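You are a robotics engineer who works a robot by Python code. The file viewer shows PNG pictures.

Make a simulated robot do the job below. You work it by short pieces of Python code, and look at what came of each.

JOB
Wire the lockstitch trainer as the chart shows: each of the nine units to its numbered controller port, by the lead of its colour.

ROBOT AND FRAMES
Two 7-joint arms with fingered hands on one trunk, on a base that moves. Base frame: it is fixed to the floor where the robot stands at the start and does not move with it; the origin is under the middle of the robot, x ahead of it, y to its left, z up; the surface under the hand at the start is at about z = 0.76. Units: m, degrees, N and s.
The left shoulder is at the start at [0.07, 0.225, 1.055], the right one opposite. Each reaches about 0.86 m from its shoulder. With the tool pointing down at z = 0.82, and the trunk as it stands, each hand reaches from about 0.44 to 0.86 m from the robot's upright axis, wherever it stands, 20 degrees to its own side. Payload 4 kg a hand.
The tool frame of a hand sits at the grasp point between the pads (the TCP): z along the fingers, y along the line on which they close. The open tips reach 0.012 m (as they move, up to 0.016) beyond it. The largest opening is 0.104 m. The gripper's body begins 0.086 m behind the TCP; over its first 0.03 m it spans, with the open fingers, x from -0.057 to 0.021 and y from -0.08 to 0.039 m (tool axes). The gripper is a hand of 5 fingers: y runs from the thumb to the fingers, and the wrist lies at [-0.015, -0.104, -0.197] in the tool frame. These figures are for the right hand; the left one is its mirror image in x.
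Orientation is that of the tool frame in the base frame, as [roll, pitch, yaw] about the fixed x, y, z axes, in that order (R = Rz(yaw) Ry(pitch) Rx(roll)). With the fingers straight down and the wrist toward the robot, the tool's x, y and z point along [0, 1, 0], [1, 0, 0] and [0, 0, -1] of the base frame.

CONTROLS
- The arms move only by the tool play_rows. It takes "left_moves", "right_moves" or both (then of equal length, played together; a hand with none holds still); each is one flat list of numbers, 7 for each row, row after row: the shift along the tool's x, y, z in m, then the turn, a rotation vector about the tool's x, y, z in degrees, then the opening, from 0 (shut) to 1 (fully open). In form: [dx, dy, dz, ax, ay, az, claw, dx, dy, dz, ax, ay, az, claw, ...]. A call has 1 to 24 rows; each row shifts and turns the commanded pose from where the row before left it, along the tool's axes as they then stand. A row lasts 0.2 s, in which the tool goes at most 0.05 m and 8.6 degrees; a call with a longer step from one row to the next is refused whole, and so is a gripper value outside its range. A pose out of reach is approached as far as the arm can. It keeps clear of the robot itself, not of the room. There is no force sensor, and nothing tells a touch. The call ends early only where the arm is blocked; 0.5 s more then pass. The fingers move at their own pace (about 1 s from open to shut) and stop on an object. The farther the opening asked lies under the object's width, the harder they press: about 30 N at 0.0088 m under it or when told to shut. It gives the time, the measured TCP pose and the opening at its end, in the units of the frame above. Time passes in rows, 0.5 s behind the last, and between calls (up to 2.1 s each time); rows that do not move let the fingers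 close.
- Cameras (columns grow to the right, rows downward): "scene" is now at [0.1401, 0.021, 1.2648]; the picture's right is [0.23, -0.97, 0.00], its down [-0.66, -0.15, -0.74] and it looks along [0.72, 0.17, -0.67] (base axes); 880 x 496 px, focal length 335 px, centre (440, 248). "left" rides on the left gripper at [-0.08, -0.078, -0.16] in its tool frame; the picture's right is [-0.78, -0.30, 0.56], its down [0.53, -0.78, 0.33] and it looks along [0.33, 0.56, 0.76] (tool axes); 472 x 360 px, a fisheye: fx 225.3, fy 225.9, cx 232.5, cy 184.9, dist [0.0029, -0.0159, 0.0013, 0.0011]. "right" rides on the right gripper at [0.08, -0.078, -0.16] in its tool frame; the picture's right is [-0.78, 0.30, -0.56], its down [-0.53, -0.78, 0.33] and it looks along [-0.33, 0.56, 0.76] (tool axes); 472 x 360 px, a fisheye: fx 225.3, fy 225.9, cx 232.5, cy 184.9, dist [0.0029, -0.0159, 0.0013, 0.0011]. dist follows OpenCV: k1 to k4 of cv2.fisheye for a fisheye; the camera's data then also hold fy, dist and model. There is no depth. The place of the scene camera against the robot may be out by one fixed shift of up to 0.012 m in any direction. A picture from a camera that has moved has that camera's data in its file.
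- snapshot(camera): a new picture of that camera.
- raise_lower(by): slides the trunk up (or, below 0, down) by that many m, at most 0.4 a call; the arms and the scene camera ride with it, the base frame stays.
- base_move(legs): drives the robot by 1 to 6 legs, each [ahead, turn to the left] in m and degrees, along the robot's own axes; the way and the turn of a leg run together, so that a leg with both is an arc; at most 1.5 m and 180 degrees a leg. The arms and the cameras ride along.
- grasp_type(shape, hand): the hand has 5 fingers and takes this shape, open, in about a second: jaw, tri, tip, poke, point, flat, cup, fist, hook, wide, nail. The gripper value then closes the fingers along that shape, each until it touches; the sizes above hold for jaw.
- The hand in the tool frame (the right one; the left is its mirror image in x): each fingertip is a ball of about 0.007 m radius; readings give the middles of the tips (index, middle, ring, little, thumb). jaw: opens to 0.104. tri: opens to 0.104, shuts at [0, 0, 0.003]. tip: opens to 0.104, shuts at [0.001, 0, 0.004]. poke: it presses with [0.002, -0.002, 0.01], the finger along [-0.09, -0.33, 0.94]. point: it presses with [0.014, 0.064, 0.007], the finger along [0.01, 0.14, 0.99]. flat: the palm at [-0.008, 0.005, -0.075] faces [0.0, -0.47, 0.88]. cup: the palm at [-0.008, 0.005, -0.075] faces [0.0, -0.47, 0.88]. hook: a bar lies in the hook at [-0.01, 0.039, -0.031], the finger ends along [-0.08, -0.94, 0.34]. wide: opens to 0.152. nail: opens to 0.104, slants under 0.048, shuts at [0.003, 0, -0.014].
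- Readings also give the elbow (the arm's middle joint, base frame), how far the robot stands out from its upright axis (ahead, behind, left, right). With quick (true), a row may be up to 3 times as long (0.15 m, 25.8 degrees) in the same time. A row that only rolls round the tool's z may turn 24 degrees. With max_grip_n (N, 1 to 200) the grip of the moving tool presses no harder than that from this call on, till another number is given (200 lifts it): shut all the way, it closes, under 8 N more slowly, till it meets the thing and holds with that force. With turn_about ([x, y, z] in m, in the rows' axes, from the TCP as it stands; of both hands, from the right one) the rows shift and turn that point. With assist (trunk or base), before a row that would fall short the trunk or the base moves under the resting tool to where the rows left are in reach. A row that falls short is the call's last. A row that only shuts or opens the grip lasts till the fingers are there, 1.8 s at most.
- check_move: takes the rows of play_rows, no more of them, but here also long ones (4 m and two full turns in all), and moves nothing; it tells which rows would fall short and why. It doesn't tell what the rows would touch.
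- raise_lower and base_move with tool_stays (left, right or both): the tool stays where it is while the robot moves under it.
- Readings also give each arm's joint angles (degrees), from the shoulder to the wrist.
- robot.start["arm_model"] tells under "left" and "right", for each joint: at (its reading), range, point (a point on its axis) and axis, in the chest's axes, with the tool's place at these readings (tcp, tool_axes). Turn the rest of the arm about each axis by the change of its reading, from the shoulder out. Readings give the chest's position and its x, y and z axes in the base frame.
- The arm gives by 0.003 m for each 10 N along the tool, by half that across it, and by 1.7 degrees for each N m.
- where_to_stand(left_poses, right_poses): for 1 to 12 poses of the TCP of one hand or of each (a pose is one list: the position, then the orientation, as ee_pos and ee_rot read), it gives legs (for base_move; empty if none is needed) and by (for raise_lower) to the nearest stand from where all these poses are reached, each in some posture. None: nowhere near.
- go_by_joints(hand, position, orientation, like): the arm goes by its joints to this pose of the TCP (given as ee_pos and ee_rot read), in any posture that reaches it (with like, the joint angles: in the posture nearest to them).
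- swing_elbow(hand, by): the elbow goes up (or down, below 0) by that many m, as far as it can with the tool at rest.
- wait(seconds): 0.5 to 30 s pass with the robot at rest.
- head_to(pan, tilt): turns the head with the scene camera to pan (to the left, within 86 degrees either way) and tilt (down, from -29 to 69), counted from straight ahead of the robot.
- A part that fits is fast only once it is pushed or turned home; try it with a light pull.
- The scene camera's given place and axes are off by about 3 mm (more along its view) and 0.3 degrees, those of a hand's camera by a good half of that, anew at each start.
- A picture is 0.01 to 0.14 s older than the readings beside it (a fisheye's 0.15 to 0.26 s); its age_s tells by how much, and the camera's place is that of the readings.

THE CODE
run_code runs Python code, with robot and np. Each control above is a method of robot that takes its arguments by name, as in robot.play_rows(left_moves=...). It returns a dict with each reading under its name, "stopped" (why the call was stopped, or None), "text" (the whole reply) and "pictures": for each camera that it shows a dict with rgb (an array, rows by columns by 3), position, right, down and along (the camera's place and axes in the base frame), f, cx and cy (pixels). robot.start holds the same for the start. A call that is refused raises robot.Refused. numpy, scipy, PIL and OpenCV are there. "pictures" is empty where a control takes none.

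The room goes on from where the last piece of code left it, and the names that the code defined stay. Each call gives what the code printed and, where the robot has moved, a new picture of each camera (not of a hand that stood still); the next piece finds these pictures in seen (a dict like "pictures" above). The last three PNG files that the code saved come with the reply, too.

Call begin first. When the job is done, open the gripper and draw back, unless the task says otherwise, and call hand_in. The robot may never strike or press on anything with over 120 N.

Request:
begin()

```text
The code runs in /workdir/runs/start0.
clock: 0.0
left_ee_pos: [0.4636, 0.3226, 1.0706]
left_ee_rot: [179.9, 0.1, 89.9]
left_grip_width: 0.1037
left_shape: jaw
left_fingertips: [[-0.006, 0.0586, 0.0031], [0.0107, 0.0594, 0.0037], [0.0282, 0.0604, -0.0004], [0.0427, 0.0571, -0.0189], [-0.0006, -0.0591, 0.0019]]
left_joint angles: [75.4, 58.2, -25.4, 115.4, 73.7, -115.2, 39.0]
left_elbow: [0.2504, 0.5028, 1.0273]
right_ee_pos: [0.5118, -0.0361, 1.12]
right_ee_rot: [-180.0, 0.0, 90.0]
right_grip_width: 0.1039
right_shape: jaw
right_fingertips: [[0.0064, 0.058, 0.0024], [-0.0111, 0.0585, 0.0032], [-0.0283, 0.0589, -0.0003], [-0.043, 0.0565, -0.019], [-0.0003, -0.0591, 0.0016]]
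right_joint angles: [103.6, 16.8, -57.8, 95.1, 67.7, -115.2, 66.8]
right_elbow: [0.3771, -0.3045, 1.1393]
trunk travel left (down, up): [-0.55, 0.39]
robot x, y, heading: [0.0019, -0.0012, 0.1]
stands out: [0.588, 0.27, 0.582, 0.377]
chest position: [0.0002, -0.0002, 1.0553]
chest axes: [[1.0, 0.0, -0.0002], [0.0, 1.0, -0.0001], [0.0002, 0.0001, 1.0]]
head pan, tilt: [13.1, 42.3]
at 0 s; pictures: scene, right, left
```

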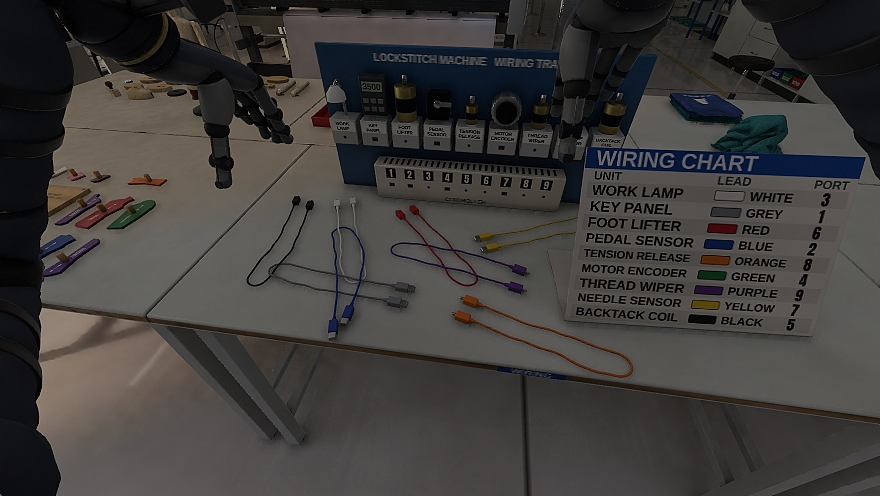

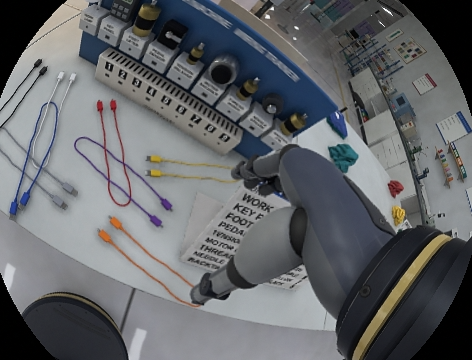

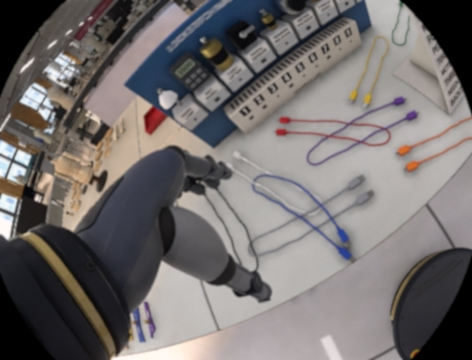

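```python
import numpy as np, cv2, json
from PIL import Image
print(robot.start.keys())
for k,v in robot.start.items():
    if k not in ('pictures','text'): print(k, v)
for c,p in robot.start['pictures'].items():
    print(c,{k:(v if k!='rgb' else v.shape) for k,v in p.items()})
im=robot.start['pictures']['scene']['rgb']
def save(im,name,box=None,s=3,gain=1.0):
    if box is not None:
        x0,y0,x1,y1=box; im=im[y0:y1,x0:x1]
    im=np.clip(im.astype(np.float32)*gain,0,255).astype(np.uint8)
    im=cv2.resize(im,None,fx=s,fy=s,interpolation=cv2.INTER_CUBIC)
    Image.fromarray(im).save(name)
save(im,'a.png',(300,30,680,240),4,1.6)
save(im,'b.png',(220,170,660,400),3,1.6)
```

```text
dict_keys(['stopped', 'text', 'clock', 'left_ee_pos', 'left_ee_rot', 'left_grip_width', 'left_shape', 'left_fingertips', 'left_joint angles', 'left_elbow', 'right_ee_pos', 'right_ee_rot', 'right_grip_width', 'right_shape', 'right_fingertips', 'right_joint angles', 'right_elbow', 'trunk travel left (down, up)', 'robot x, y, heading', 'stands out', 'chest position', 'chest axes', 'head pan, tilt', 'pictures', 'arm_model'])
stopped None
clock 0.0
left_ee_pos [0.4636, 0.3226, 1.0706]
left_ee_rot [179.9, 0.1, 89.9]
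left_grip_width 0.1037
left_shape jaw
left_fingertips [[-0.006, 0.0586, 0.0031], [0.0107, 0.0594, 0.0037], [0.0282, 0.0604, -0.0004], [0.0427, 0.0571, -0.0189], [-0.0006, -0.0591, 0.0019]]
left_joint angles [75.4, 58.2, -25.4, 115.4, 73.7, -115.2, 39.0]
left_elbow [0.2504, 0.5028, 1.0273]
right_ee_pos [0.5118, -0.0361, 1.12]
right_ee_rot [-180.0, 0.0, 90.0]
right_grip_width 0.1039
right_shape jaw
right_fingertips [[0.0064, 0.058, 0.0024], [-0.0111, 0.0585, 0.0032], [-0.0283, 0.0589, -0.0003], [-0.043, 0.0565, -0.019], [-0.0003, -0.0591, 0.0016]]
right_joint angles [103.6, 16.8, -57.8, 95.1, 67.7, -115.2, 66.8]
right_elbow [0.3771, -0.3045, 1.1393]
trunk travel left (down, up) [-0.55, 0.39]
robot x, y, heading [0.0019, -0.0012, 0.1]
stands out [0.588, 0.27, 0.582, 0.377]
chest position [0.0002, -0.0002, 1.0553]
chest axes [[1.0, 0.0, -0.0002], [0.0, 1.0, -0.0001], [0.0002, 0.0001, 1.0]]
head pan, tilt [13.1, 42.3]
arm_model {'left': {'at': [75.38, 58.23, -25.43, 115.44, 73.65, -115.17, 38.98], 'range': [[-66.0, 170.0], [-23.0, 147.0], [-147.0, 147.0], [2.0, 144.0], [-164.0, 164.0], [-115.0, 115.0], [-172.0, 172.0]], 'point': [[0.0698, 0.1549, 0.0001], [0.0698, 0.2249, 0.0001], [0.1202, 0.309, -0.013], [0.2496, 0.5009, -0.028], [0.2941, 0.4578, 0.052], [0.3586, 0.3378, 0.2128], [0.3917, 0.3378, 0.1689]], 'axis': [[0.0, -1.0, -0.0001], [0.2523, -0.0001, 0.9677], [-0.5095, -0.8502, 0.1327], [0.6347, -0.4754, -0.6092], [-0.3058, 0.5695, -0.763], [-0.5023, -0.7773, -0.3788], [-0.6019, -0.0002, 0.7985]], 'slides': [False, False, False, False, False, False, False], 'tcp': [0.463, 0.3228, 0.0156], 'tool_axes': [[0.0, 1.0, 0.0002], [1.0, 0.0, 0.0002], [0.0002, 0.0002, -1.0]]}, 'right': {'at': [103.59, 16.8, -57.76, 95.05, 67.67, -115.17, 66.79], 'range': [[-66.0, 170.0], [-23.0, 147.0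], [-147.0, 147.0], [2.0, 144.0], [-164.0, 164.0], [-115.0, 115.0], [-172.0, 172.0]], 'point': [[0.0698, -0.1551, 0.0001], [0.0698, -0.2251, 0.0], [0.1619, -0.2538, 0.0223], [0.3791, -0.3043, 0.0859], [0.4008, -0.2261, 0.1463], [0.407, -0.0508, 0.2631], [0.4401, -0.0508, 0.2192]], 'axis': [[0.0, -1.0, -0.0001], [0.2352, 0.0001, -0.9719], [0.9305, -0.289, 0.2252], [-0.3488, -0.5109, 0.7857], [0.0297, 0.8319, 0.5541], [0.734, -0.3944, 0.5529], [0.6015, -0.0005, -0.7988]], 'slides': [False, False, False, False, False, False, False], 'tcp': [0.5114, -0.0359, 0.0659], 'tool_axes': [[0.0006, 1.0, -0.0002], [1.0, -0.0006, -0.0003], [-0.0003, -0.0002, -1.0]]}}
scene {'position': array([0.1401, 0.021 , 1.2648]), 'right': array([ 2.258e-01, -9.742e-01,  1.000e-04]), 'down': array([-0.6553, -0.152 , -0.7399]), 'along': array([ 0.7208,  0.167 , -0.6727]), 'f': 334.8, 'cx': 440.0, 'cy': 248.0, 'age_s': 0.022, 'rgb': (496, 880, 3)}
right {'position': array([0.4345, 0.0444, 1.2812]), 'right': array([ 0.2969, -0.7758,  0.5569]), 'down': array([-0.7771, -0.5352, -0.3313]), 'along': array([ 0.555 , -0.3343, -0.7617]), 'f': 225.3, 'cx': 232.5, 'cy': 184.9, 'fy': 225.9, 'dist': array([ 0.0029, -0.0159,  0.0013,  0.0011]), 'model': 'fisheye', 'age_s': 0.222, 'rgb': (360, 472, 3)}
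left {'position': array([0.3851, 0.2431, 1.2309]), 'right': array([-0.2965, -0.7765, -0.556 ]), 'down': array([-0.7765,  0.535 , -0.333 ]), 'along': array([ 0.556 ,  0.3329, -0.7616]), 'f': 225.3, 'cx': 232.5, 'cy': 184.9, 'fy': 225.9, 'dist': array([ 0.0029, -0.0159,  0.0013,  0.0011]), 'model': 'fisheye', 'age_s': 0.176, 'rgb': (360, 472, 3)}
at 0 s; pictures: a.png, b.png
```

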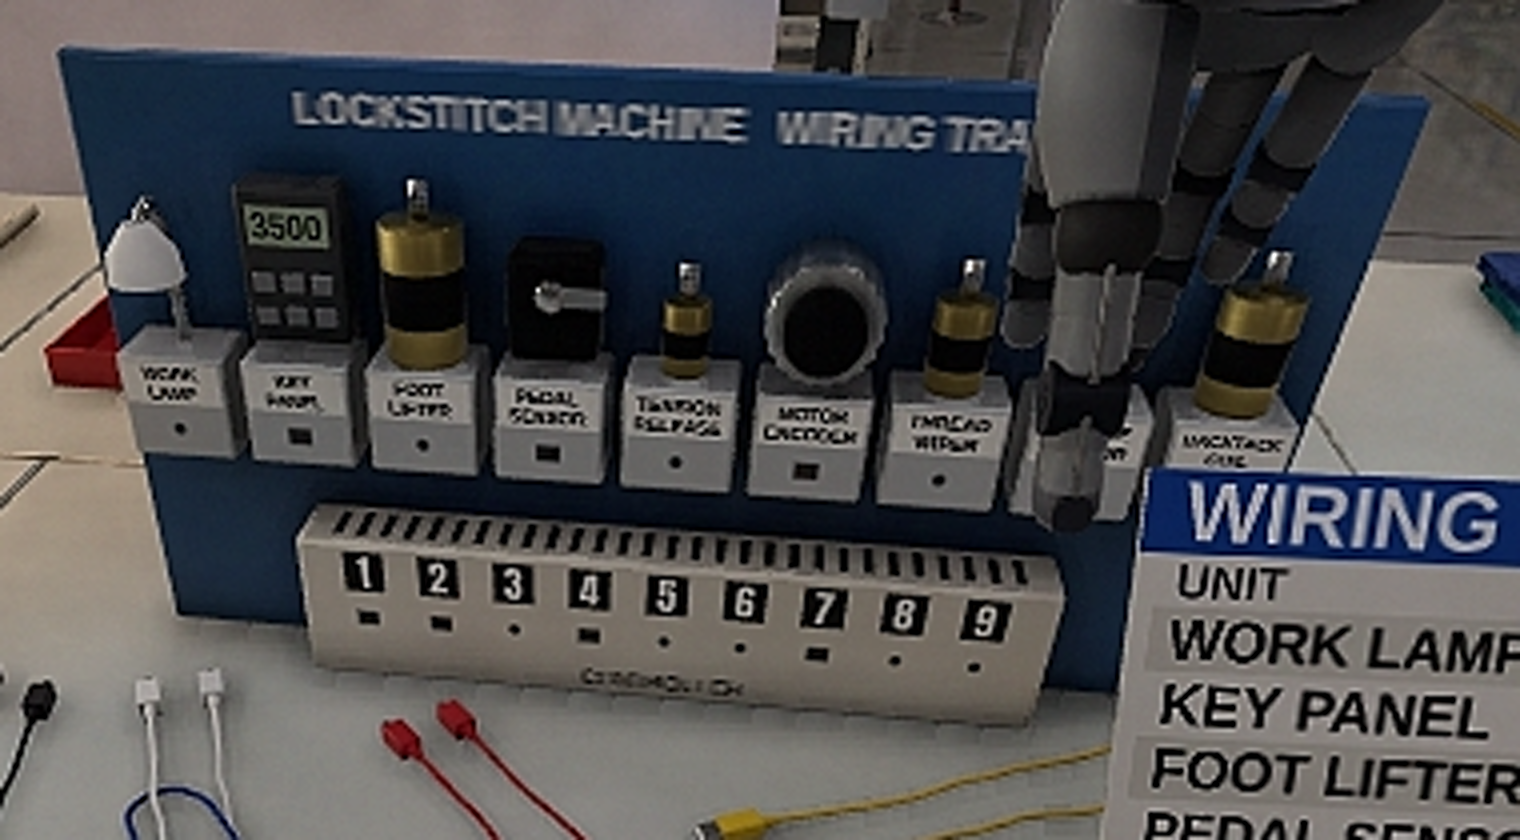

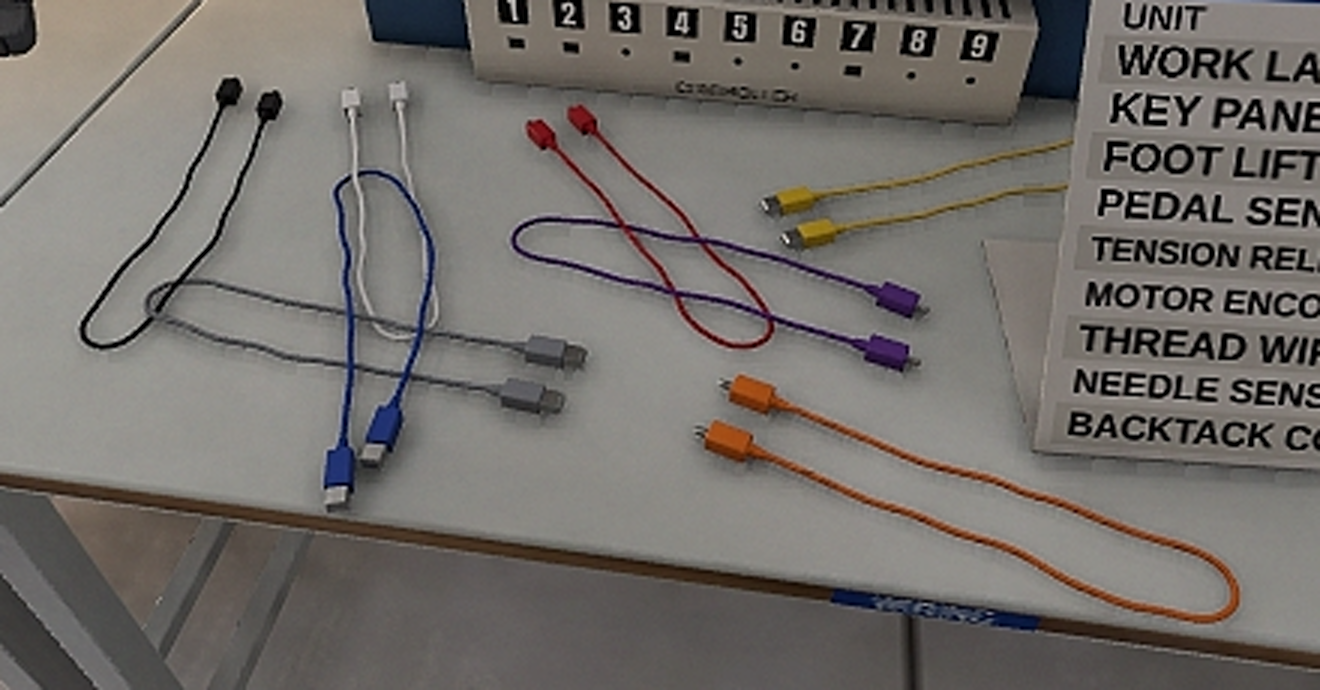

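```python
import time
from scipy.spatial.transform import Rotation as Rot
np.set_printoptions(precision=4,suppress=True,linewidth=150)
def ray(p,u,v):
    if p.get('model')=='fisheye':
        K=np.array([[p['f'],0,p['cx']],[0,p['fy'],p['cy']],[0,0,1.]])
        xd=(u-p['cx'])/p['f']; yd=(v-p['cy'])/p['fy']; td=np.hypot(xd,yd); k=p['dist']; th=td
        for _ in range(10):
            f=th*(1+k[0]*th**2+k[1]*th**4+k[2]*th**6+k[3]*th**8)-td
            df=1+3*k[0]*th**2+5*k[1]*th**4+7*k[2]*th**6+9*k[3]*th**8
            th-=f/df
        s=np.sin(th)/max(td,1e-9); d=np.array([xd*s,yd*s,np.cos(th)])
    else:
        d=np.array([(u-p['cx'])/p['f'],(v-p['cy'])/p['f'],1.])
    d=d[0]*np.array(p['right'])+d[1]*np.array(p['down'])+d[2]*np.array(p['along'])
    return np.array(p['position']),d/np.linalg.norm(d)
def proj(p,X):
    X=np.asarray(X,float); D=X-np.array(p['position'])
    x=D@np.array(p['right']); y=D@np.array(p['down']); z=D@np.array(p['along'])
    if p.get('model')=='fisheye':
        r=np.hypot(x,y); th=np.arctan2(r,z); k=p['dist']
        td=th*(1+k[0]*th**2+k[1]*th**4+k[2]*th**6+k[3]*th**8); s=td/np.maximum(r,1e-12)
        return np.stack([p['cx']+p['f']*x*s,p['cy']+p['fy']*y*s],-1)
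    return np.stack([p['cx']+p['f']*x/z,p['cy']+p['f']*y/z],-1)
def onz(p,u,v,z=0.76):
    o,d=ray(p,u,v); return o+d*(z-o[2])/d[2]
def onplane(p,u,v,P0,n):
    o,d=ray(p,u,v); return o+d*((np.array(P0)-o)@n)/(d@n)
def tri(obs):
    A=np.zeros((3,3));b=np.zeros(3)
    for p,u,v in obs:
        o,d=ray(p,u,v); M=np.eye(3)-np.outer(d,d); A+=M;b+=M@o
    X=np.linalg.solve(A,b)
    return X,[np.round(proj(p,X)-[u,v],1).tolist() for p,u,v in obs]
S0=robot.start['pictures']
sc=S0['scene']
for n,(u,v) in dict(panelL=(344,183),ctlL=(378,195),ctlR=(558,210),edgeL=(148,315),edgeR=(880,425),black1=(296,200),black2=(310,204),white1=(337,203),white2=(353,201),red1=(400,214),red2=(414,210),y1=(485,237),y2=(491,248),pu1=(519,270),pu2=(515,287),o1=(470,301),o2=(463,317),g1=(402,287),g2=(394,302),b1=(333,326),b2=(347,313),chartL=(565,320),chartR=(813,337),chartback=(548,250)).items():
    print(n,onz(sc,u,v))
def topview(p,z=0.76,xr=(0.25,0.95),yr=(-0.6,0.6),res=0.001,gain=1.5):
    xs=np.arange(xr[1],xr[0],-res); ys=np.arange(yr[1],yr[0],-res)
    G=np.stack(np.broadcast_arrays(xs[:,None],ys[None,:],z),-1)
    uv=proj(p,G).astype(np.float32)
    im=cv2.remap(p['rgb'],uv[...,0],uv[...,1],cv2.INTER_CUBIC)
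    return np.clip(im*gain,0,255).astype(np.uint8)
Image.fromarray(topview(sc)).save('a.png')
save(S0['right']['rgb'],'b.png',None,3)
save(S0['left']['rgb'],'c.png',None,3)
```

```text
panelL [0.8874 0.475  0.76  ]
ctlL [0.8513 0.3585 0.76  ]
ctlR [ 0.8902 -0.1154  0.76  ]
edgeL [0.3816 0.6275 0.76  ]
edgeR [ 0.4586 -0.5455  0.76  ]
black1 [0.7794 0.5624 0.76  ]
black2 [0.771  0.5168 0.76  ]
white1 [0.7912 0.4499 0.76  ]
white2 [0.8093 0.4128 0.76  ]
red1 [0.7824 0.2734 0.76  ]
red2 [0.8069 0.2439 0.76  ]
y1 [0.7417 0.053  0.76  ]
y2 [0.7068 0.035  0.76  ]
pu1 [ 0.6517 -0.03    0.76  ]
pu2 [ 0.6024 -0.0249  0.76  ]
o1 [0.5474 0.0566 0.76  ]
o2 [0.5079 0.0631 0.76  ]
g1 [0.5517 0.1939 0.76  ]
g2 [0.5124 0.1971 0.76  ]
b1 [0.4364 0.2856 0.76  ]
b2 [0.4683 0.2733 0.76  ]
chartL [ 0.5432 -0.1182  0.76  ]
chartR [ 0.6036 -0.5358  0.76  ]
chartback [ 0.7289 -0.0895  0.76  ]
at 0 s; pictures: a.png, b.png, c.png
```

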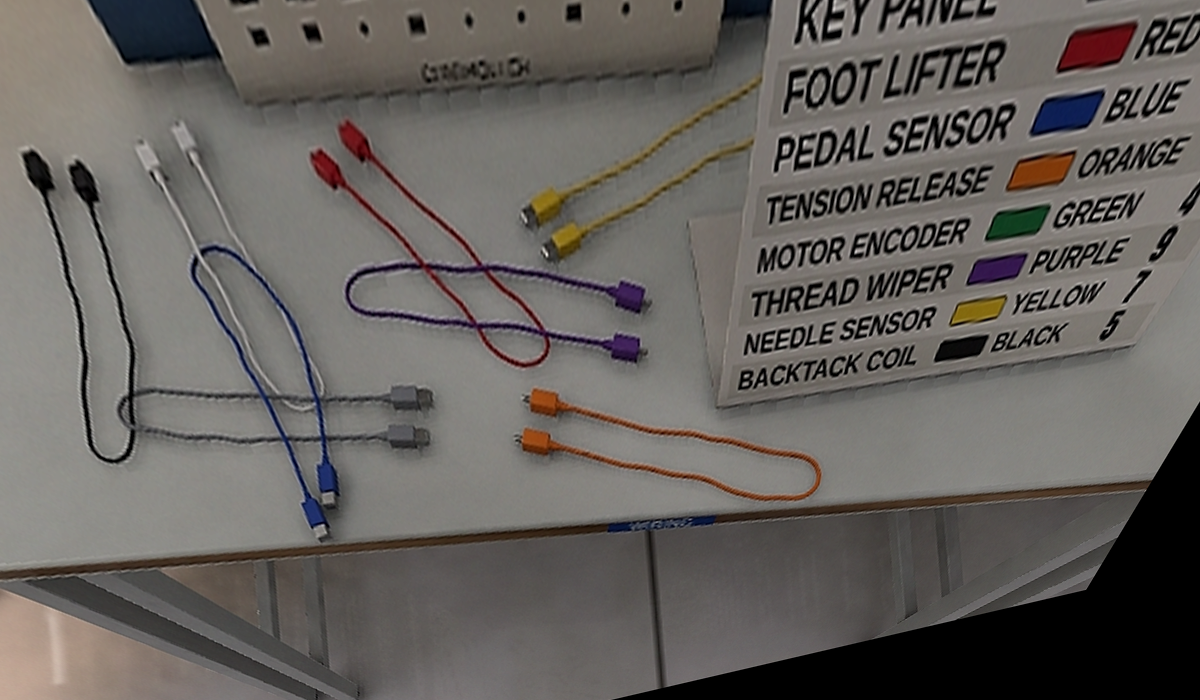

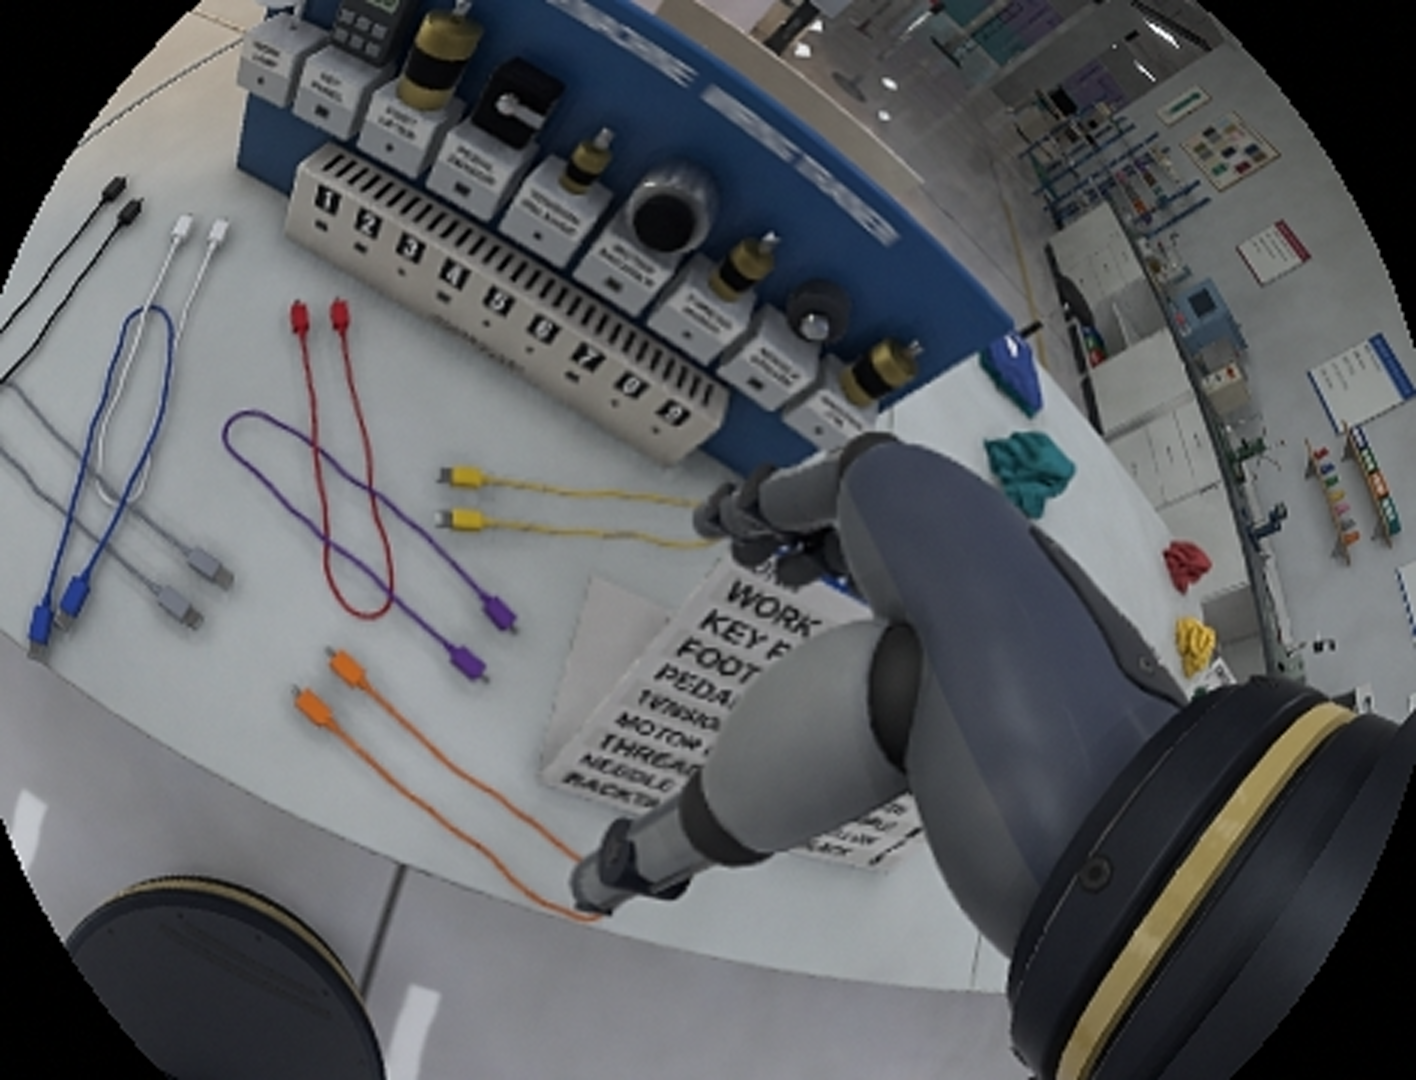

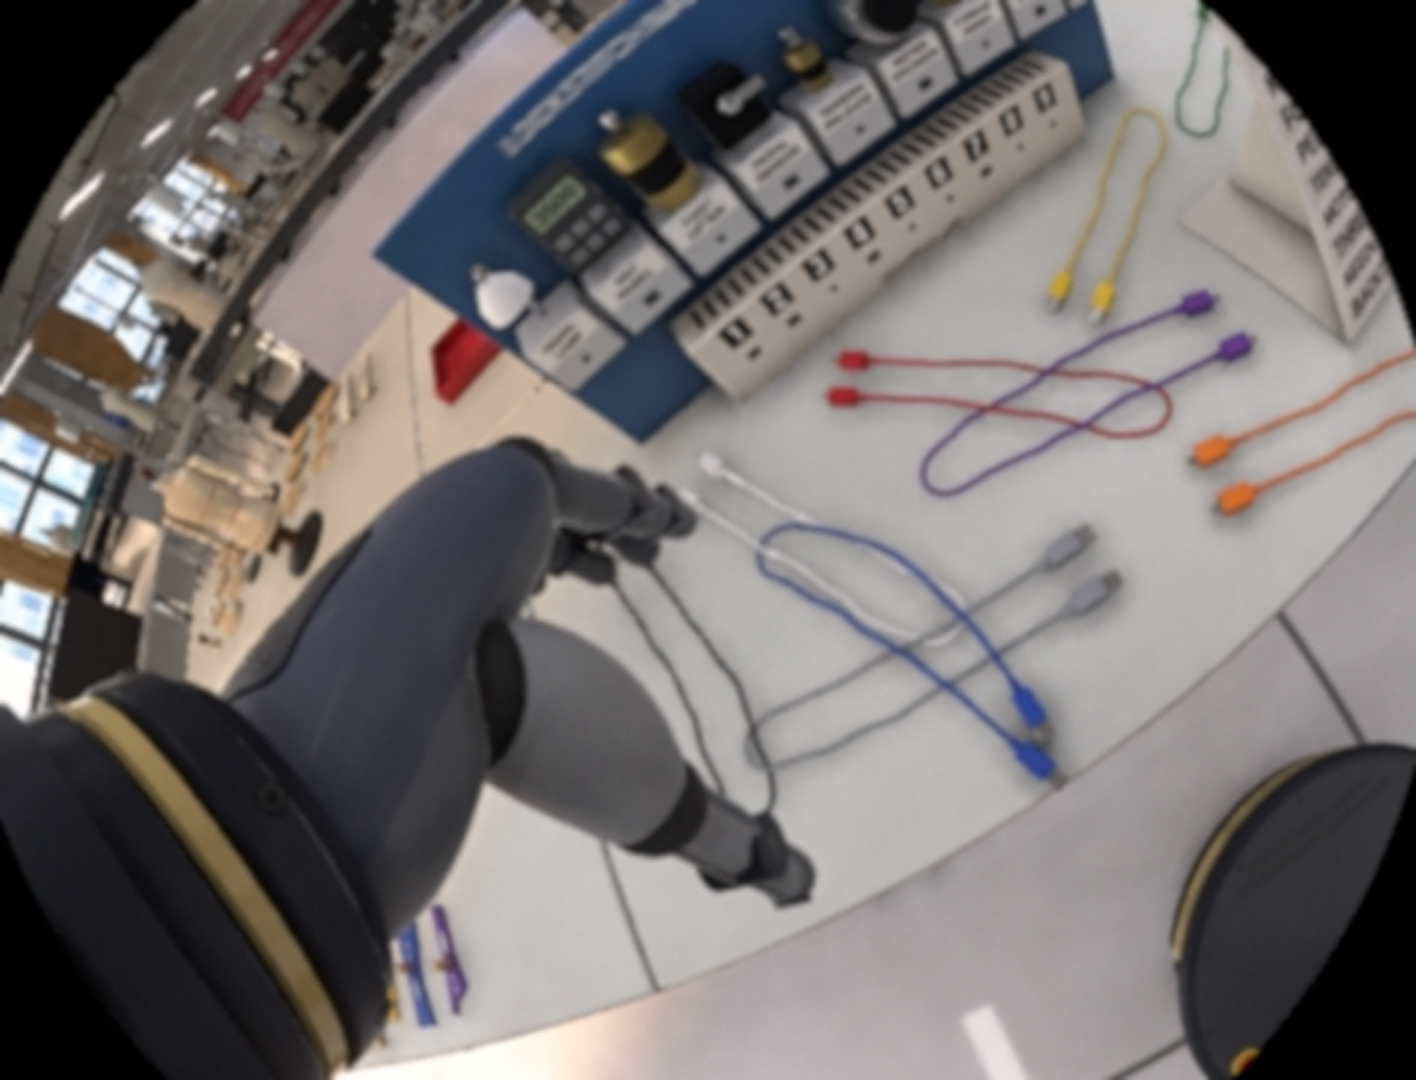

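```python
ST={'r':robot.start}
def upd(r):
    ST['r']=r
    if r.get('stopped'): print('STOPPED:',r['stopped'])
    return r
for sh in ['tri','nail','tip']:
    r=upd(robot.grasp_type(shape=sh,hand='right'))
    print(sh,'open',r['right_grip_width'],r['right_fingertips'])
    for g in [0.4,0.2,0.0]:
        r=upd(robot.play_rows(right_moves=[0,0,0,0,0,0,g]))
        print(sh,g,r['right_grip_width'],r['right_fingertips'],r['clock'])
        if g==0.2: save(r['pictures']['right']['rgb'],sh+'.png',None,2)
print(r['text'])
print(r['pictures'].keys())
```

```text
tri open 0.1022 [[0.0075, 0.0576, 0.0026], [-0.009, 0.0597, 0.0041], [-0.0251, -0.0077, -0.0503], [-0.0365, -0.0101, -0.0549], [-0.0003, -0.0591, 0.0016]]
tri 0.4 0.041 [[0.0094, 0.0271, 0.0041], [-0.0079, 0.0287, 0.0036], [-0.025, -0.0072, -0.0555], [-0.0357, -0.0081, -0.0624], [0.0004, -0.0279, 0.0031]] 2.6
tri 0.2 0.0192 [[0.0086, 0.0176, 0.0038], [-0.0083, 0.0172, 0.0038], [-0.025, -0.0072, -0.0555], [-0.0357, -0.0081, -0.0624], [-0.0003, -0.0176, 0.0029]] 4.1
Traceback (most recent call last):
  File "code3", line 13, in <module>
    if g==0.2: save(r['pictures']['right']['rgb'],sh+'.png',None,2)
                    ~~~~~~~~~~~~~^^^^^^^^^
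KeyError: 'right'
at 4 s; pictures: scene, right
```

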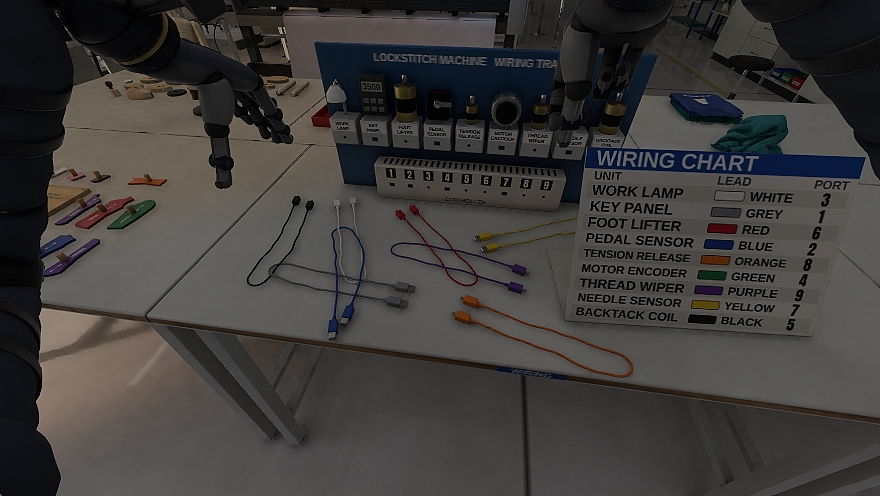

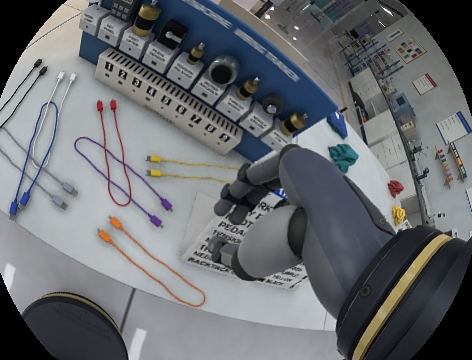

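```python
def snap(c):
    r=robot.snapshot(camera=c)
    return r['pictures'][c]
r=robot.snapshot(camera='right'); print(r.keys()); 
ims=[snap('right')['rgb']]; ims2=[snap('scene')['rgb'][0:180,480:716]]
for sh in ['nail','tip']:
    r=upd(robot.grasp_type(shape=sh,hand='right'))
    print(sh,'open',r['right_grip_width'],r['right_fingertips'])
    for g in [0.4,0.0,0.2]:
        r=upd(robot.play_rows(right_moves=[0,0,0,0,0,0,g]))
        print(sh,g,r['right_grip_width'],r['right_fingertips'],r['clock'])
    ims.append(snap('right')['rgb']); ims2.append(snap('scene')['rgb'][0:180,480:716])
print(r['text'])
save(np.hstack([i[100:340,170:400] for i in ims]),'a.png',None,2,1.3)
save(np.hstack(ims2),'b.png',None,2,2)
```

```text
dict_keys(['stopped', 'text', 'taken', 'pictures'])
nail open 0.0966 [[0.0006, 0.0567, 0.0025], [-0.0092, -0.0053, -0.0444], [-0.025, -0.0072, -0.0555], [-0.0357, -0.0081, -0.0624], [0.0002, -0.059, 0.0024]]
nail 0.4 0.0408 [[0.0018, 0.0267, -0.0142], [-0.0089, -0.0035, -0.0477], [-0.025, -0.0072, -0.0555], [-0.0374, -0.0078, -0.0622], [0.0007, -0.0274, -0.0152]] 6.8
nail 0.0 0.0 [[0.0045, 0.0052, -0.0127], [-0.0089, -0.0035, -0.0477], [-0.025, -0.0072, -0.0555], [-0.0374, -0.0078, -0.0622], [0.0014, -0.0057, -0.0141]] 9.1
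nail 0.2 0.0196 [[0.0028, 0.017, -0.0139], [-0.0089, -0.0035, -0.0477], [-0.0249, -0.0074, -0.0558], [-0.0363, -0.0075, -0.0619], [0.0021, -0.0175, -0.0146]] 10.0
tip open 0.0917 [[-0.0002, 0.0589, 0.0021], [-0.0089, -0.0035, -0.0477], [-0.0249, -0.0074, -0.0558], [-0.0363, -0.0075, -0.0619], [0.0011, -0.0571, 0.0021]]
tip 0.4 0.0425 [[0.0001, 0.0281, 0.0045], [-0.0089, -0.0035, -0.0477], [-0.0249, -0.0074, -0.0558], [-0.0363, -0.0075, -0.0619], [0.0001, -0.0293, 0.0029]] 12.7
tip 0.0 0.0001 [[0.0006, 0.0051, 0.004], [-0.0076, -0.0038, -0.0463], [-0.0249, -0.0074, -0.0558], [-0.0363, -0.0075, -0.0619], [0.0, -0.0065, 0.0038]] 14.8
tip 0.2 0.0221 [[0.0001, 0.0168, 0.0037], [-0.0076, -0.0038, -0.0463], [-0.0247, -0.0068, -0.0545], [-0.0363, -0.0075, -0.0619], [0.0007, -0.018, 0.003]] 15.9
clock: 15.9
left_ee_pos: [0.4636, 0.3226, 1.0706]
left_ee_rot: [179.9, 0.1, 89.9]
left_grip_width: 0.1037
left_shape: jaw
left_fingertips: [[-0.006, 0.0586, 0.0031], [0.0107, 0.0594, 0.0037], [0.0282, 0.0604, -0.0004], [0.0427, 0.0571, -0.0189], [-0.0006, -0.0591, 0.0019]]
left_joint angles: [75.4, 58.2, -25.4, 115.4, 73.7, -115.2, 39.0]
left_elbow: [0.2504, 0.5028, 1.0273]
right_ee_pos: [0.5118, -0.0361, 1.12]
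right_ee_rot: [-180.0, 0.0, 90.0]
right_grip_width: 0.0221
right_shape: tip
right_fingertips: [[0.0001, 0.0168, 0.0037], [-0.0076, -0.0038, -0.0463], [-0.0247, -0.0068, -0.0545], [-0.0363, -0.0075, -0.0619], [0.0007, -0.018, 0.003]]
right_joint angles: [103.6, 16.8, -57.8, 95.1, 67.7, -115.2, 66.8]
right_elbow: [0.3771, -0.3045, 1.1393]
right joints allow a turn about the tool's z of: [90.0, -140.0]
trunk travel left (down, up): [-0.55, 0.39]
robot x, y, heading: [0.0019, -0.0012, 0.1]
stands out: [0.556, 0.27, 0.582, 0.377]
chest position: [0.0002, -0.0002, 1.0553]
chest axes: [[1.0, 0.0, -0.0002], [0.0, 1.0, -0.0001], [0.0002, 0.0001, 1.0]]
head pan, tilt: [13.1, 42.3]
at 16 s; pictures: scene, a.png, b.png
```

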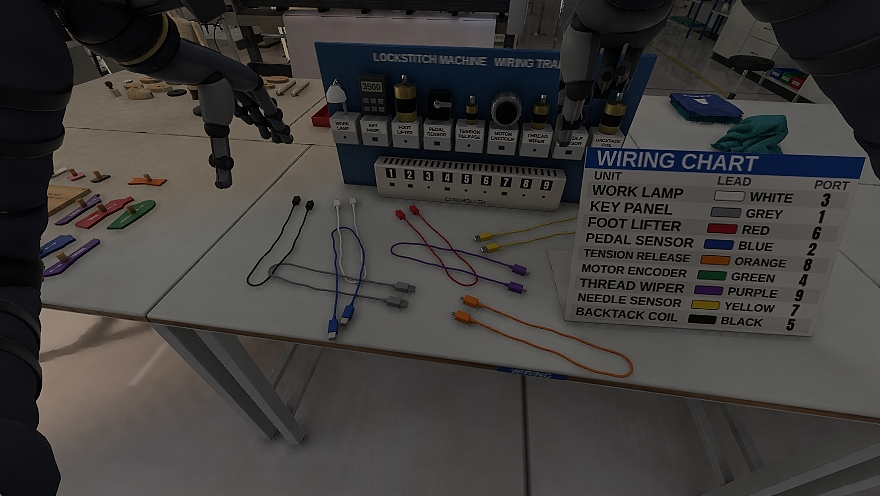

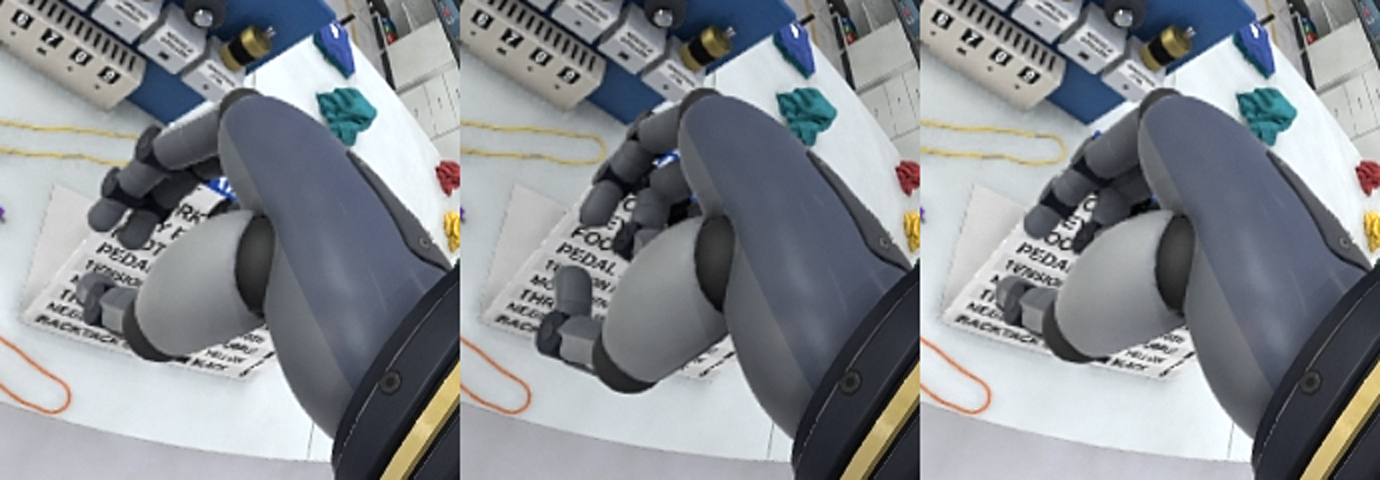

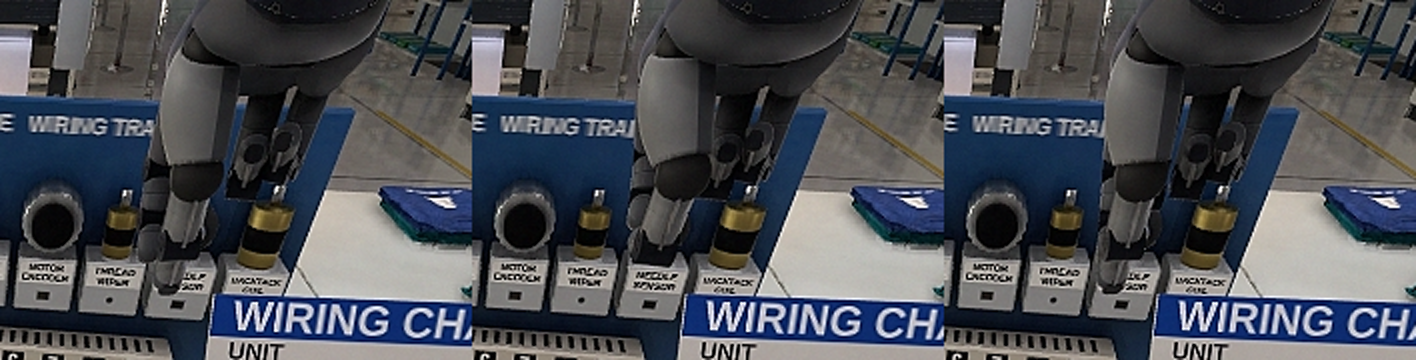

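```python
from scipy.optimize import least_squares
AM=robot.start['arm_model']
def fk(hand,q,full=False):
    m=AM[hand]; R=np.eye(3); t=np.zeros(3); pts=[];axs=[]
    dq=np.radians(np.array(q)-m['at'])
    for i in range(7):
        a=np.array(m['axis'][i]); a=a/np.linalg.norm(a); p=np.array(m['point'][i])
        pts.append(R@p+t); axs.append(R@a)
        K=np.array([[0,-a[2],a[1]],[a[2],0,-a[0]],[-a[1],a[0],0]])
        Ri=np.eye(3)+np.sin(dq[i])*K+(1-np.cos(dq[i]))*K@K
        t=R@(p-Ri@p)+t; R=R@Ri
    P=R@np.array(m['tcp'])+t; RR=R@np.array(m['tool_axes']).T
    if full: return P,RR,np.array(pts),np.array(axs)
    return P,RR
def ik(hand,P,R,q0,it=150,marg=3):
    rng=np.array(AM[hand]['range']); lo=rng[:,0]+marg; hi=rng[:,1]-marg
    q=np.clip(np.array(q0,float),lo,hi)
    for k in range(it):
        p,r,pts,axs=fk(hand,q,True)
        e=np.r_[P-p,0.25*Rot.from_matrix(R@r.T).as_rotvec()]
        if np.linalg.norm(e)<2e-4: break
        J=np.vstack([np.cross(axs,p-pts).T,0.25*axs.T])
        w=np.ones(7)
        for _ in range(3):
            Jw=J*w; d=w*(Jw.T@np.linalg.solve(Jw@Jw.T+4e-4*np.eye(6),e))
            bad=((q<=lo+1e-6)&(d<0))|((q>=hi-1e-6)&(d>0))
            if not bad.any(): break
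            w[bad]=0
        d=np.degrees(d); d*=min(1,15/np.abs(d).max()) if np.abs(d).max()>0 else 1
        q=np.clip(q+d,lo,hi)
    return q,np.linalg.norm(e)
def ikall(hand,P,R,n=12,seed=0):
    rs=np.random.RandomState(seed); rng=np.array(AM[hand]['range']); out=[]
    for k in range(n):
        q0=rs.uniform(rng[:,0],rng[:,1])*0.7+0.15*(rng[:,0]+rng[:,1]); q0[0]=rs.uniform(0,110); q0[1]=rs.uniform(0,80); q0[2]=rs.uniform(-70,40)
        q,e=ik(hand,P,R,q0,60)
        if e<1e-3: out.append(q)
    return out
def toolR(hand,yaw,tilt,mode,roll=0):
    # plug axis horizontal at yaw; mode +1: plug points to the index side, -1: to the little finger side; tilt: fingers lean toward the plug's nose
    a=np.array([np.cos(np.radians(yaw)),np.sin(np.radians(yaw)),0]); up=np.array([0,0,1.])
    up=Rot.from_rotvec(a*np.radians(roll)).apply(up)
    t=np.radians(tilt); z=a*np.sin(t)-up*np.cos(t); xi=a*np.cos(t)+up*np.sin(t)
    x=xi*mode*(1 if hand=='right' else -1)
    return np.c_[x,np.cross(z,x),z]
print(fk('right',AM['right']['at']))
for mode in (1,-1):
  for tilt in (20,40,60):
    for P in ([0.65,-0.3,-0.25],[0.65,-0.1,-0.25],[0.65,0.1,-0.25],[0.5,-0.1,-0.25]):
        sols=ikall('right',np.array(P),toolR('right',0,tilt,mode),8)
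        print(mode,tilt,P,len(sols),[ (np.round(q).astype(int).tolist()) for q in sols[:2]])
```

```text
(array([ 0.5114, -0.0359,  0.0659]), array([[ 0.0006,  1.    , -0.0003],
       [ 1.    , -0.0006, -0.0002],
       [-0.0002, -0.0003, -1.    ]]))
1 20 [0.65, -0.3, -0.25] 7 [[44, -19, 18, 83, -60, -90, 71], [44, -19, 17, 83, -60, -91, 72]]
1 20 [0.65, -0.1, -0.25] 7 [[47, -20, -15, 68, -47, -110, 101], [47, -20, -14, 68, -47, -110, 101]]
1 20 [0.65, 0.1, -0.25] 0 []
1 20 [0.5, -0.1, -0.25] 1 [[96, 15, -109, 105, -106, 109, 5]]
1 40 [0.65, -0.3, -0.25] 7 [[31, -19, 13, 97, -53, -76, 82], [31, -18, 13, 97, -52, -77, 83]]
1 40 [0.65, -0.1, -0.25] 8 [[34, -19, -19, 82, -55, -96, 111], [34, -20, -18, 82, -56, -96, 111]]
1 40 [0.65, 0.1, -0.25] 0 []
1 40 [0.5, -0.1, -0.25] 6 [[11, -19, -32, 113, -66, -105, 103], [10, -20, -31, 113, -67, -104, 102]]
1 60 [0.65, -0.3, -0.25] 8 [[20, -17, 10, 102, -51, -57, 99], [20, -20, 13, 102, -52, -55, 97]]
1 60 [0.65, -0.1, -0.25] 8 [[23, -18, -22, 87, -65, -80, 127], [22, -20, -20, 87, -67, -78, 126]]
1 60 [0.65, 0.1, -0.25] 0 []
1 60 [0.5, -0.1, -0.25] 8 [[1, -14, -36, 115, -73, -88, 123], [-4, -20, -32, 115, -77, -81, 121]]
-1 20 [0.65, -0.3, -0.25] 4 [[50, 26, -6, 66, -117, 97, 89], [58, 41, -38, 66, 90, -80, -87]]
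-1 20 [0.65, -0.1, -0.25] 5 [[49, 11, -19, 76, -126, 89, 109], [50, 13, -23, 76, 58, -87, -70]]
-1 20 [0.65, 0.1, -0.25] 5 [[62, -2, -46, 60, -123, 70, 126], [53, -20, -12, 60, 25, -84, -71]]
-1 20 [0.5, -0.1, -0.25] 6 [[-58, 144, 37, 114, -59, 10, 129], [35, 29, -28, 114, -117, 87, 132]]
-1 40 [0.65, -0.3, -0.25] 7 [[-61, 137, 21, 83, 30, 28, 18], [-62, 135, 24, 83, -156, -27, -158]]
-1 40 [0.65, -0.1, -0.25] 7 [[50, 32, -47, 92, 64, -56, -64], [112, 28, -142, 92, -134, -3, -169]]
-1 40 [0.65, 0.1, -0.25] 7 [[56, 6, -55, 78, 43, -56, -48], [104, 4, -129, 78, -123, 12, -169]]
-1 40 [0.5, -0.1, -0.25] 7 [[-63, 138, 38, 126, 6, -20, 44], [105, 50, -126, 126, -150, 24, -168]]
-1 60 [0.65, -0.3, -0.25] 6 [[101, 61, -131, 92, 33, 14, -15], [24, 19, 13, 92, -116, 74, 62]]
-1 60 [0.65, -0.1, -0.25] 6 [[82, 45, -103, 101, 13, -17, 2], [24, 7, -10, 101, -139, 62, 83]]
-1 60 [0.65, 0.1, -0.25] 6 [[60, 14, -74, 87, 19, -39, -26], [49, 9, -58, 87, -160, 44, 136]]
-1 60 [0.5, -0.1, -0.25] 6 [[68, 58, -96, 131, 1, -36, 3], [1, 3, -6, 131, -145, 72, 84]]
at 16 s; pictures: none, as the robot has not moved
```

```python
def E2R(e): return Rot.from_euler('xyz',e,degrees=True).as_matrix()
def R2E(R): return Rot.from_matrix(R).as_euler('xyz',degrees=True)
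def pose(h,r=None):
    r=r or ST['r']; return np.array(r[h+'_ee_pos']),E2R(r[h+'_ee_rot'])
GR={'left':1.0,'right':0.2}
def mkrows(P0,R0,wps,g,step=0.04,astep=7.5):
    rows=[]
    for P1,R1 in wps:
        P1=np.array(P1,float); rv=Rot.from_matrix(R0.T@R1).as_rotvec()
        n=int(max(1,np.ceil(np.linalg.norm(P1-P0)/step),np.ceil(np.degrees(np.linalg.norm(rv))/astep)))
        Rc=R0.copy(); dR=Rot.from_rotvec(rv/n).as_matrix()
        for i in range(n):
            rows.append(list(Rc.T@(P1-P0)/n)+list(np.degrees(rv/n))+[g]); Rc=Rc@dR
        P0,R0=P1,R1
    return rows
def flat(rows): return [float(x) for r in rows for x in r]
# chart
bl=onz(sc,565,320); br=onz(sc,813,337)
o,d1=ray(sc,586,147); o,d2=ray(sc,866,156)
for z in (0.98,1.0,1.02,1.04,1.06):
    a=onz(sc,586,147,z); b=onz(sc,866,156,z); print(z,a,b,np.linalg.norm(a-b),np.linalg.norm(a-bl))
print(np.linalg.norm(bl-br))
R0p=S0['right']; L0p=S0['left']
for n,obs in dict(p1=[(sc,392.3,184.5),(R0p,107.3,75.3),(L0p,251.5,118)],p9=[(sc,543.4,196.8),(R0p,218.7,143.3),(L0p,351,41)],u1=[(sc,345,137.2),(R0p,87,27),(L0p,195,119)],u7=[(sc,534.5,150),(R0p,228.7,111.7),(L0p,329,13.3)],pu=[(sc,519,270),(R0p,166,204),(L0p,399,101)],o2=[(sc,463,317),(R0p,104,235.3),(L0p,412,166)]).items():
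    print(n,tri(obs))
r=upd(robot.head_to(pan=0,tilt=69))
```

```text
0.98 [ 0.7845 -0.1133  0.98  ] [ 0.8612 -0.6046  0.98  ] 0.4972483555570836 0.32659015948577846
1.0 [ 0.7393 -0.1039  1.    ] [ 0.8106 -0.5607  1.    ] 0.4623292294645916 0.3102404557361274
1.02 [ 0.694  -0.0945  1.02  ] [ 0.7599 -0.5167  1.02  ] 0.4274101033720998 0.3015142321907314
1.04 [ 0.6487 -0.085   1.04  ] [ 0.7093 -0.4728  1.04  ] 0.39249097727960786 0.301075086627182
1.06 [ 0.6035 -0.0756  1.06  ] [ 0.6587 -0.4289  1.06  ] 0.3575718511871161 0.3089583581930687
0.4218850173890362
p1 (array([0.8427, 0.3061, 0.8071]), [[1.4, -0.6], [-0.6, 0.1], [-0.4, 0.8]])
p9 (array([ 0.8677, -0.0725,  0.8118]), [[1.7, -1.2], [-0.9, 0.1], [-0.1, 0.7]])
u1 (array([0.8363, 0.4096, 0.9263]), [[1.7, -0.8], [-0.4, 0.0], [-0.3, 1.3]])
u7 (array([ 0.8586, -0.0283,  0.9339]), [[1.6, -1.9], [-0.8, 0.2], [0.2, 1.2]])
pu (array([ 0.6436, -0.0315,  0.772 ]), [[1.5, -1.2], [-0.5, 0.3], [-0.3, 1.0]])
o2 (array([0.5013, 0.0599, 0.7731]), [[1.4, -1.1], [-0.2, 0.3], [-0.5, 1.2]])
at 17 s; pictures: scene
```

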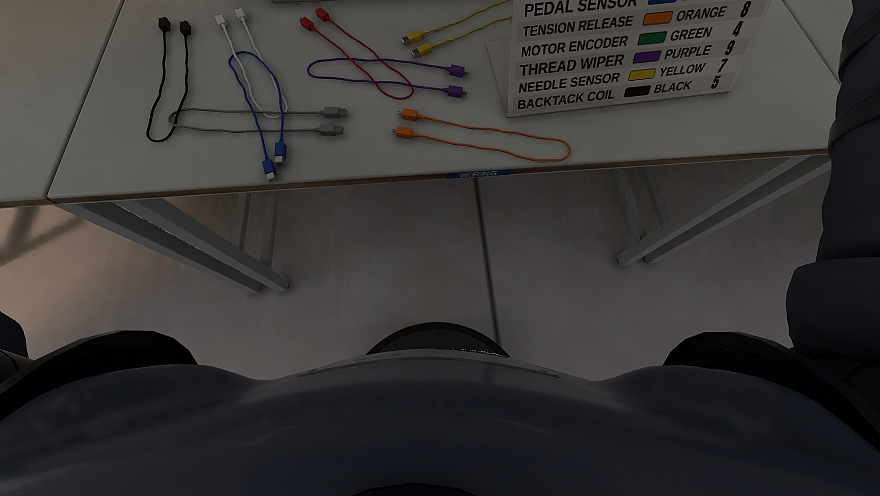

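```python
r=upd(robot.head_to(pan=15,tilt=5))
p=snap('scene')
im=np.clip(p['rgb']*2.0,0,255).astype(np.uint8).copy()
for c in ('left','right'):
    uv=proj(p,S0[c]['position']); print(uv); cv2.circle(im,tuple(int(x) for x in uv),3,(255,0,0),1)
save(im,'a.png',None,1.6)
```

```text
[268.889  333.5419]
[506.9474 276.9048]
at 19 s; pictures: scene, a.png
```

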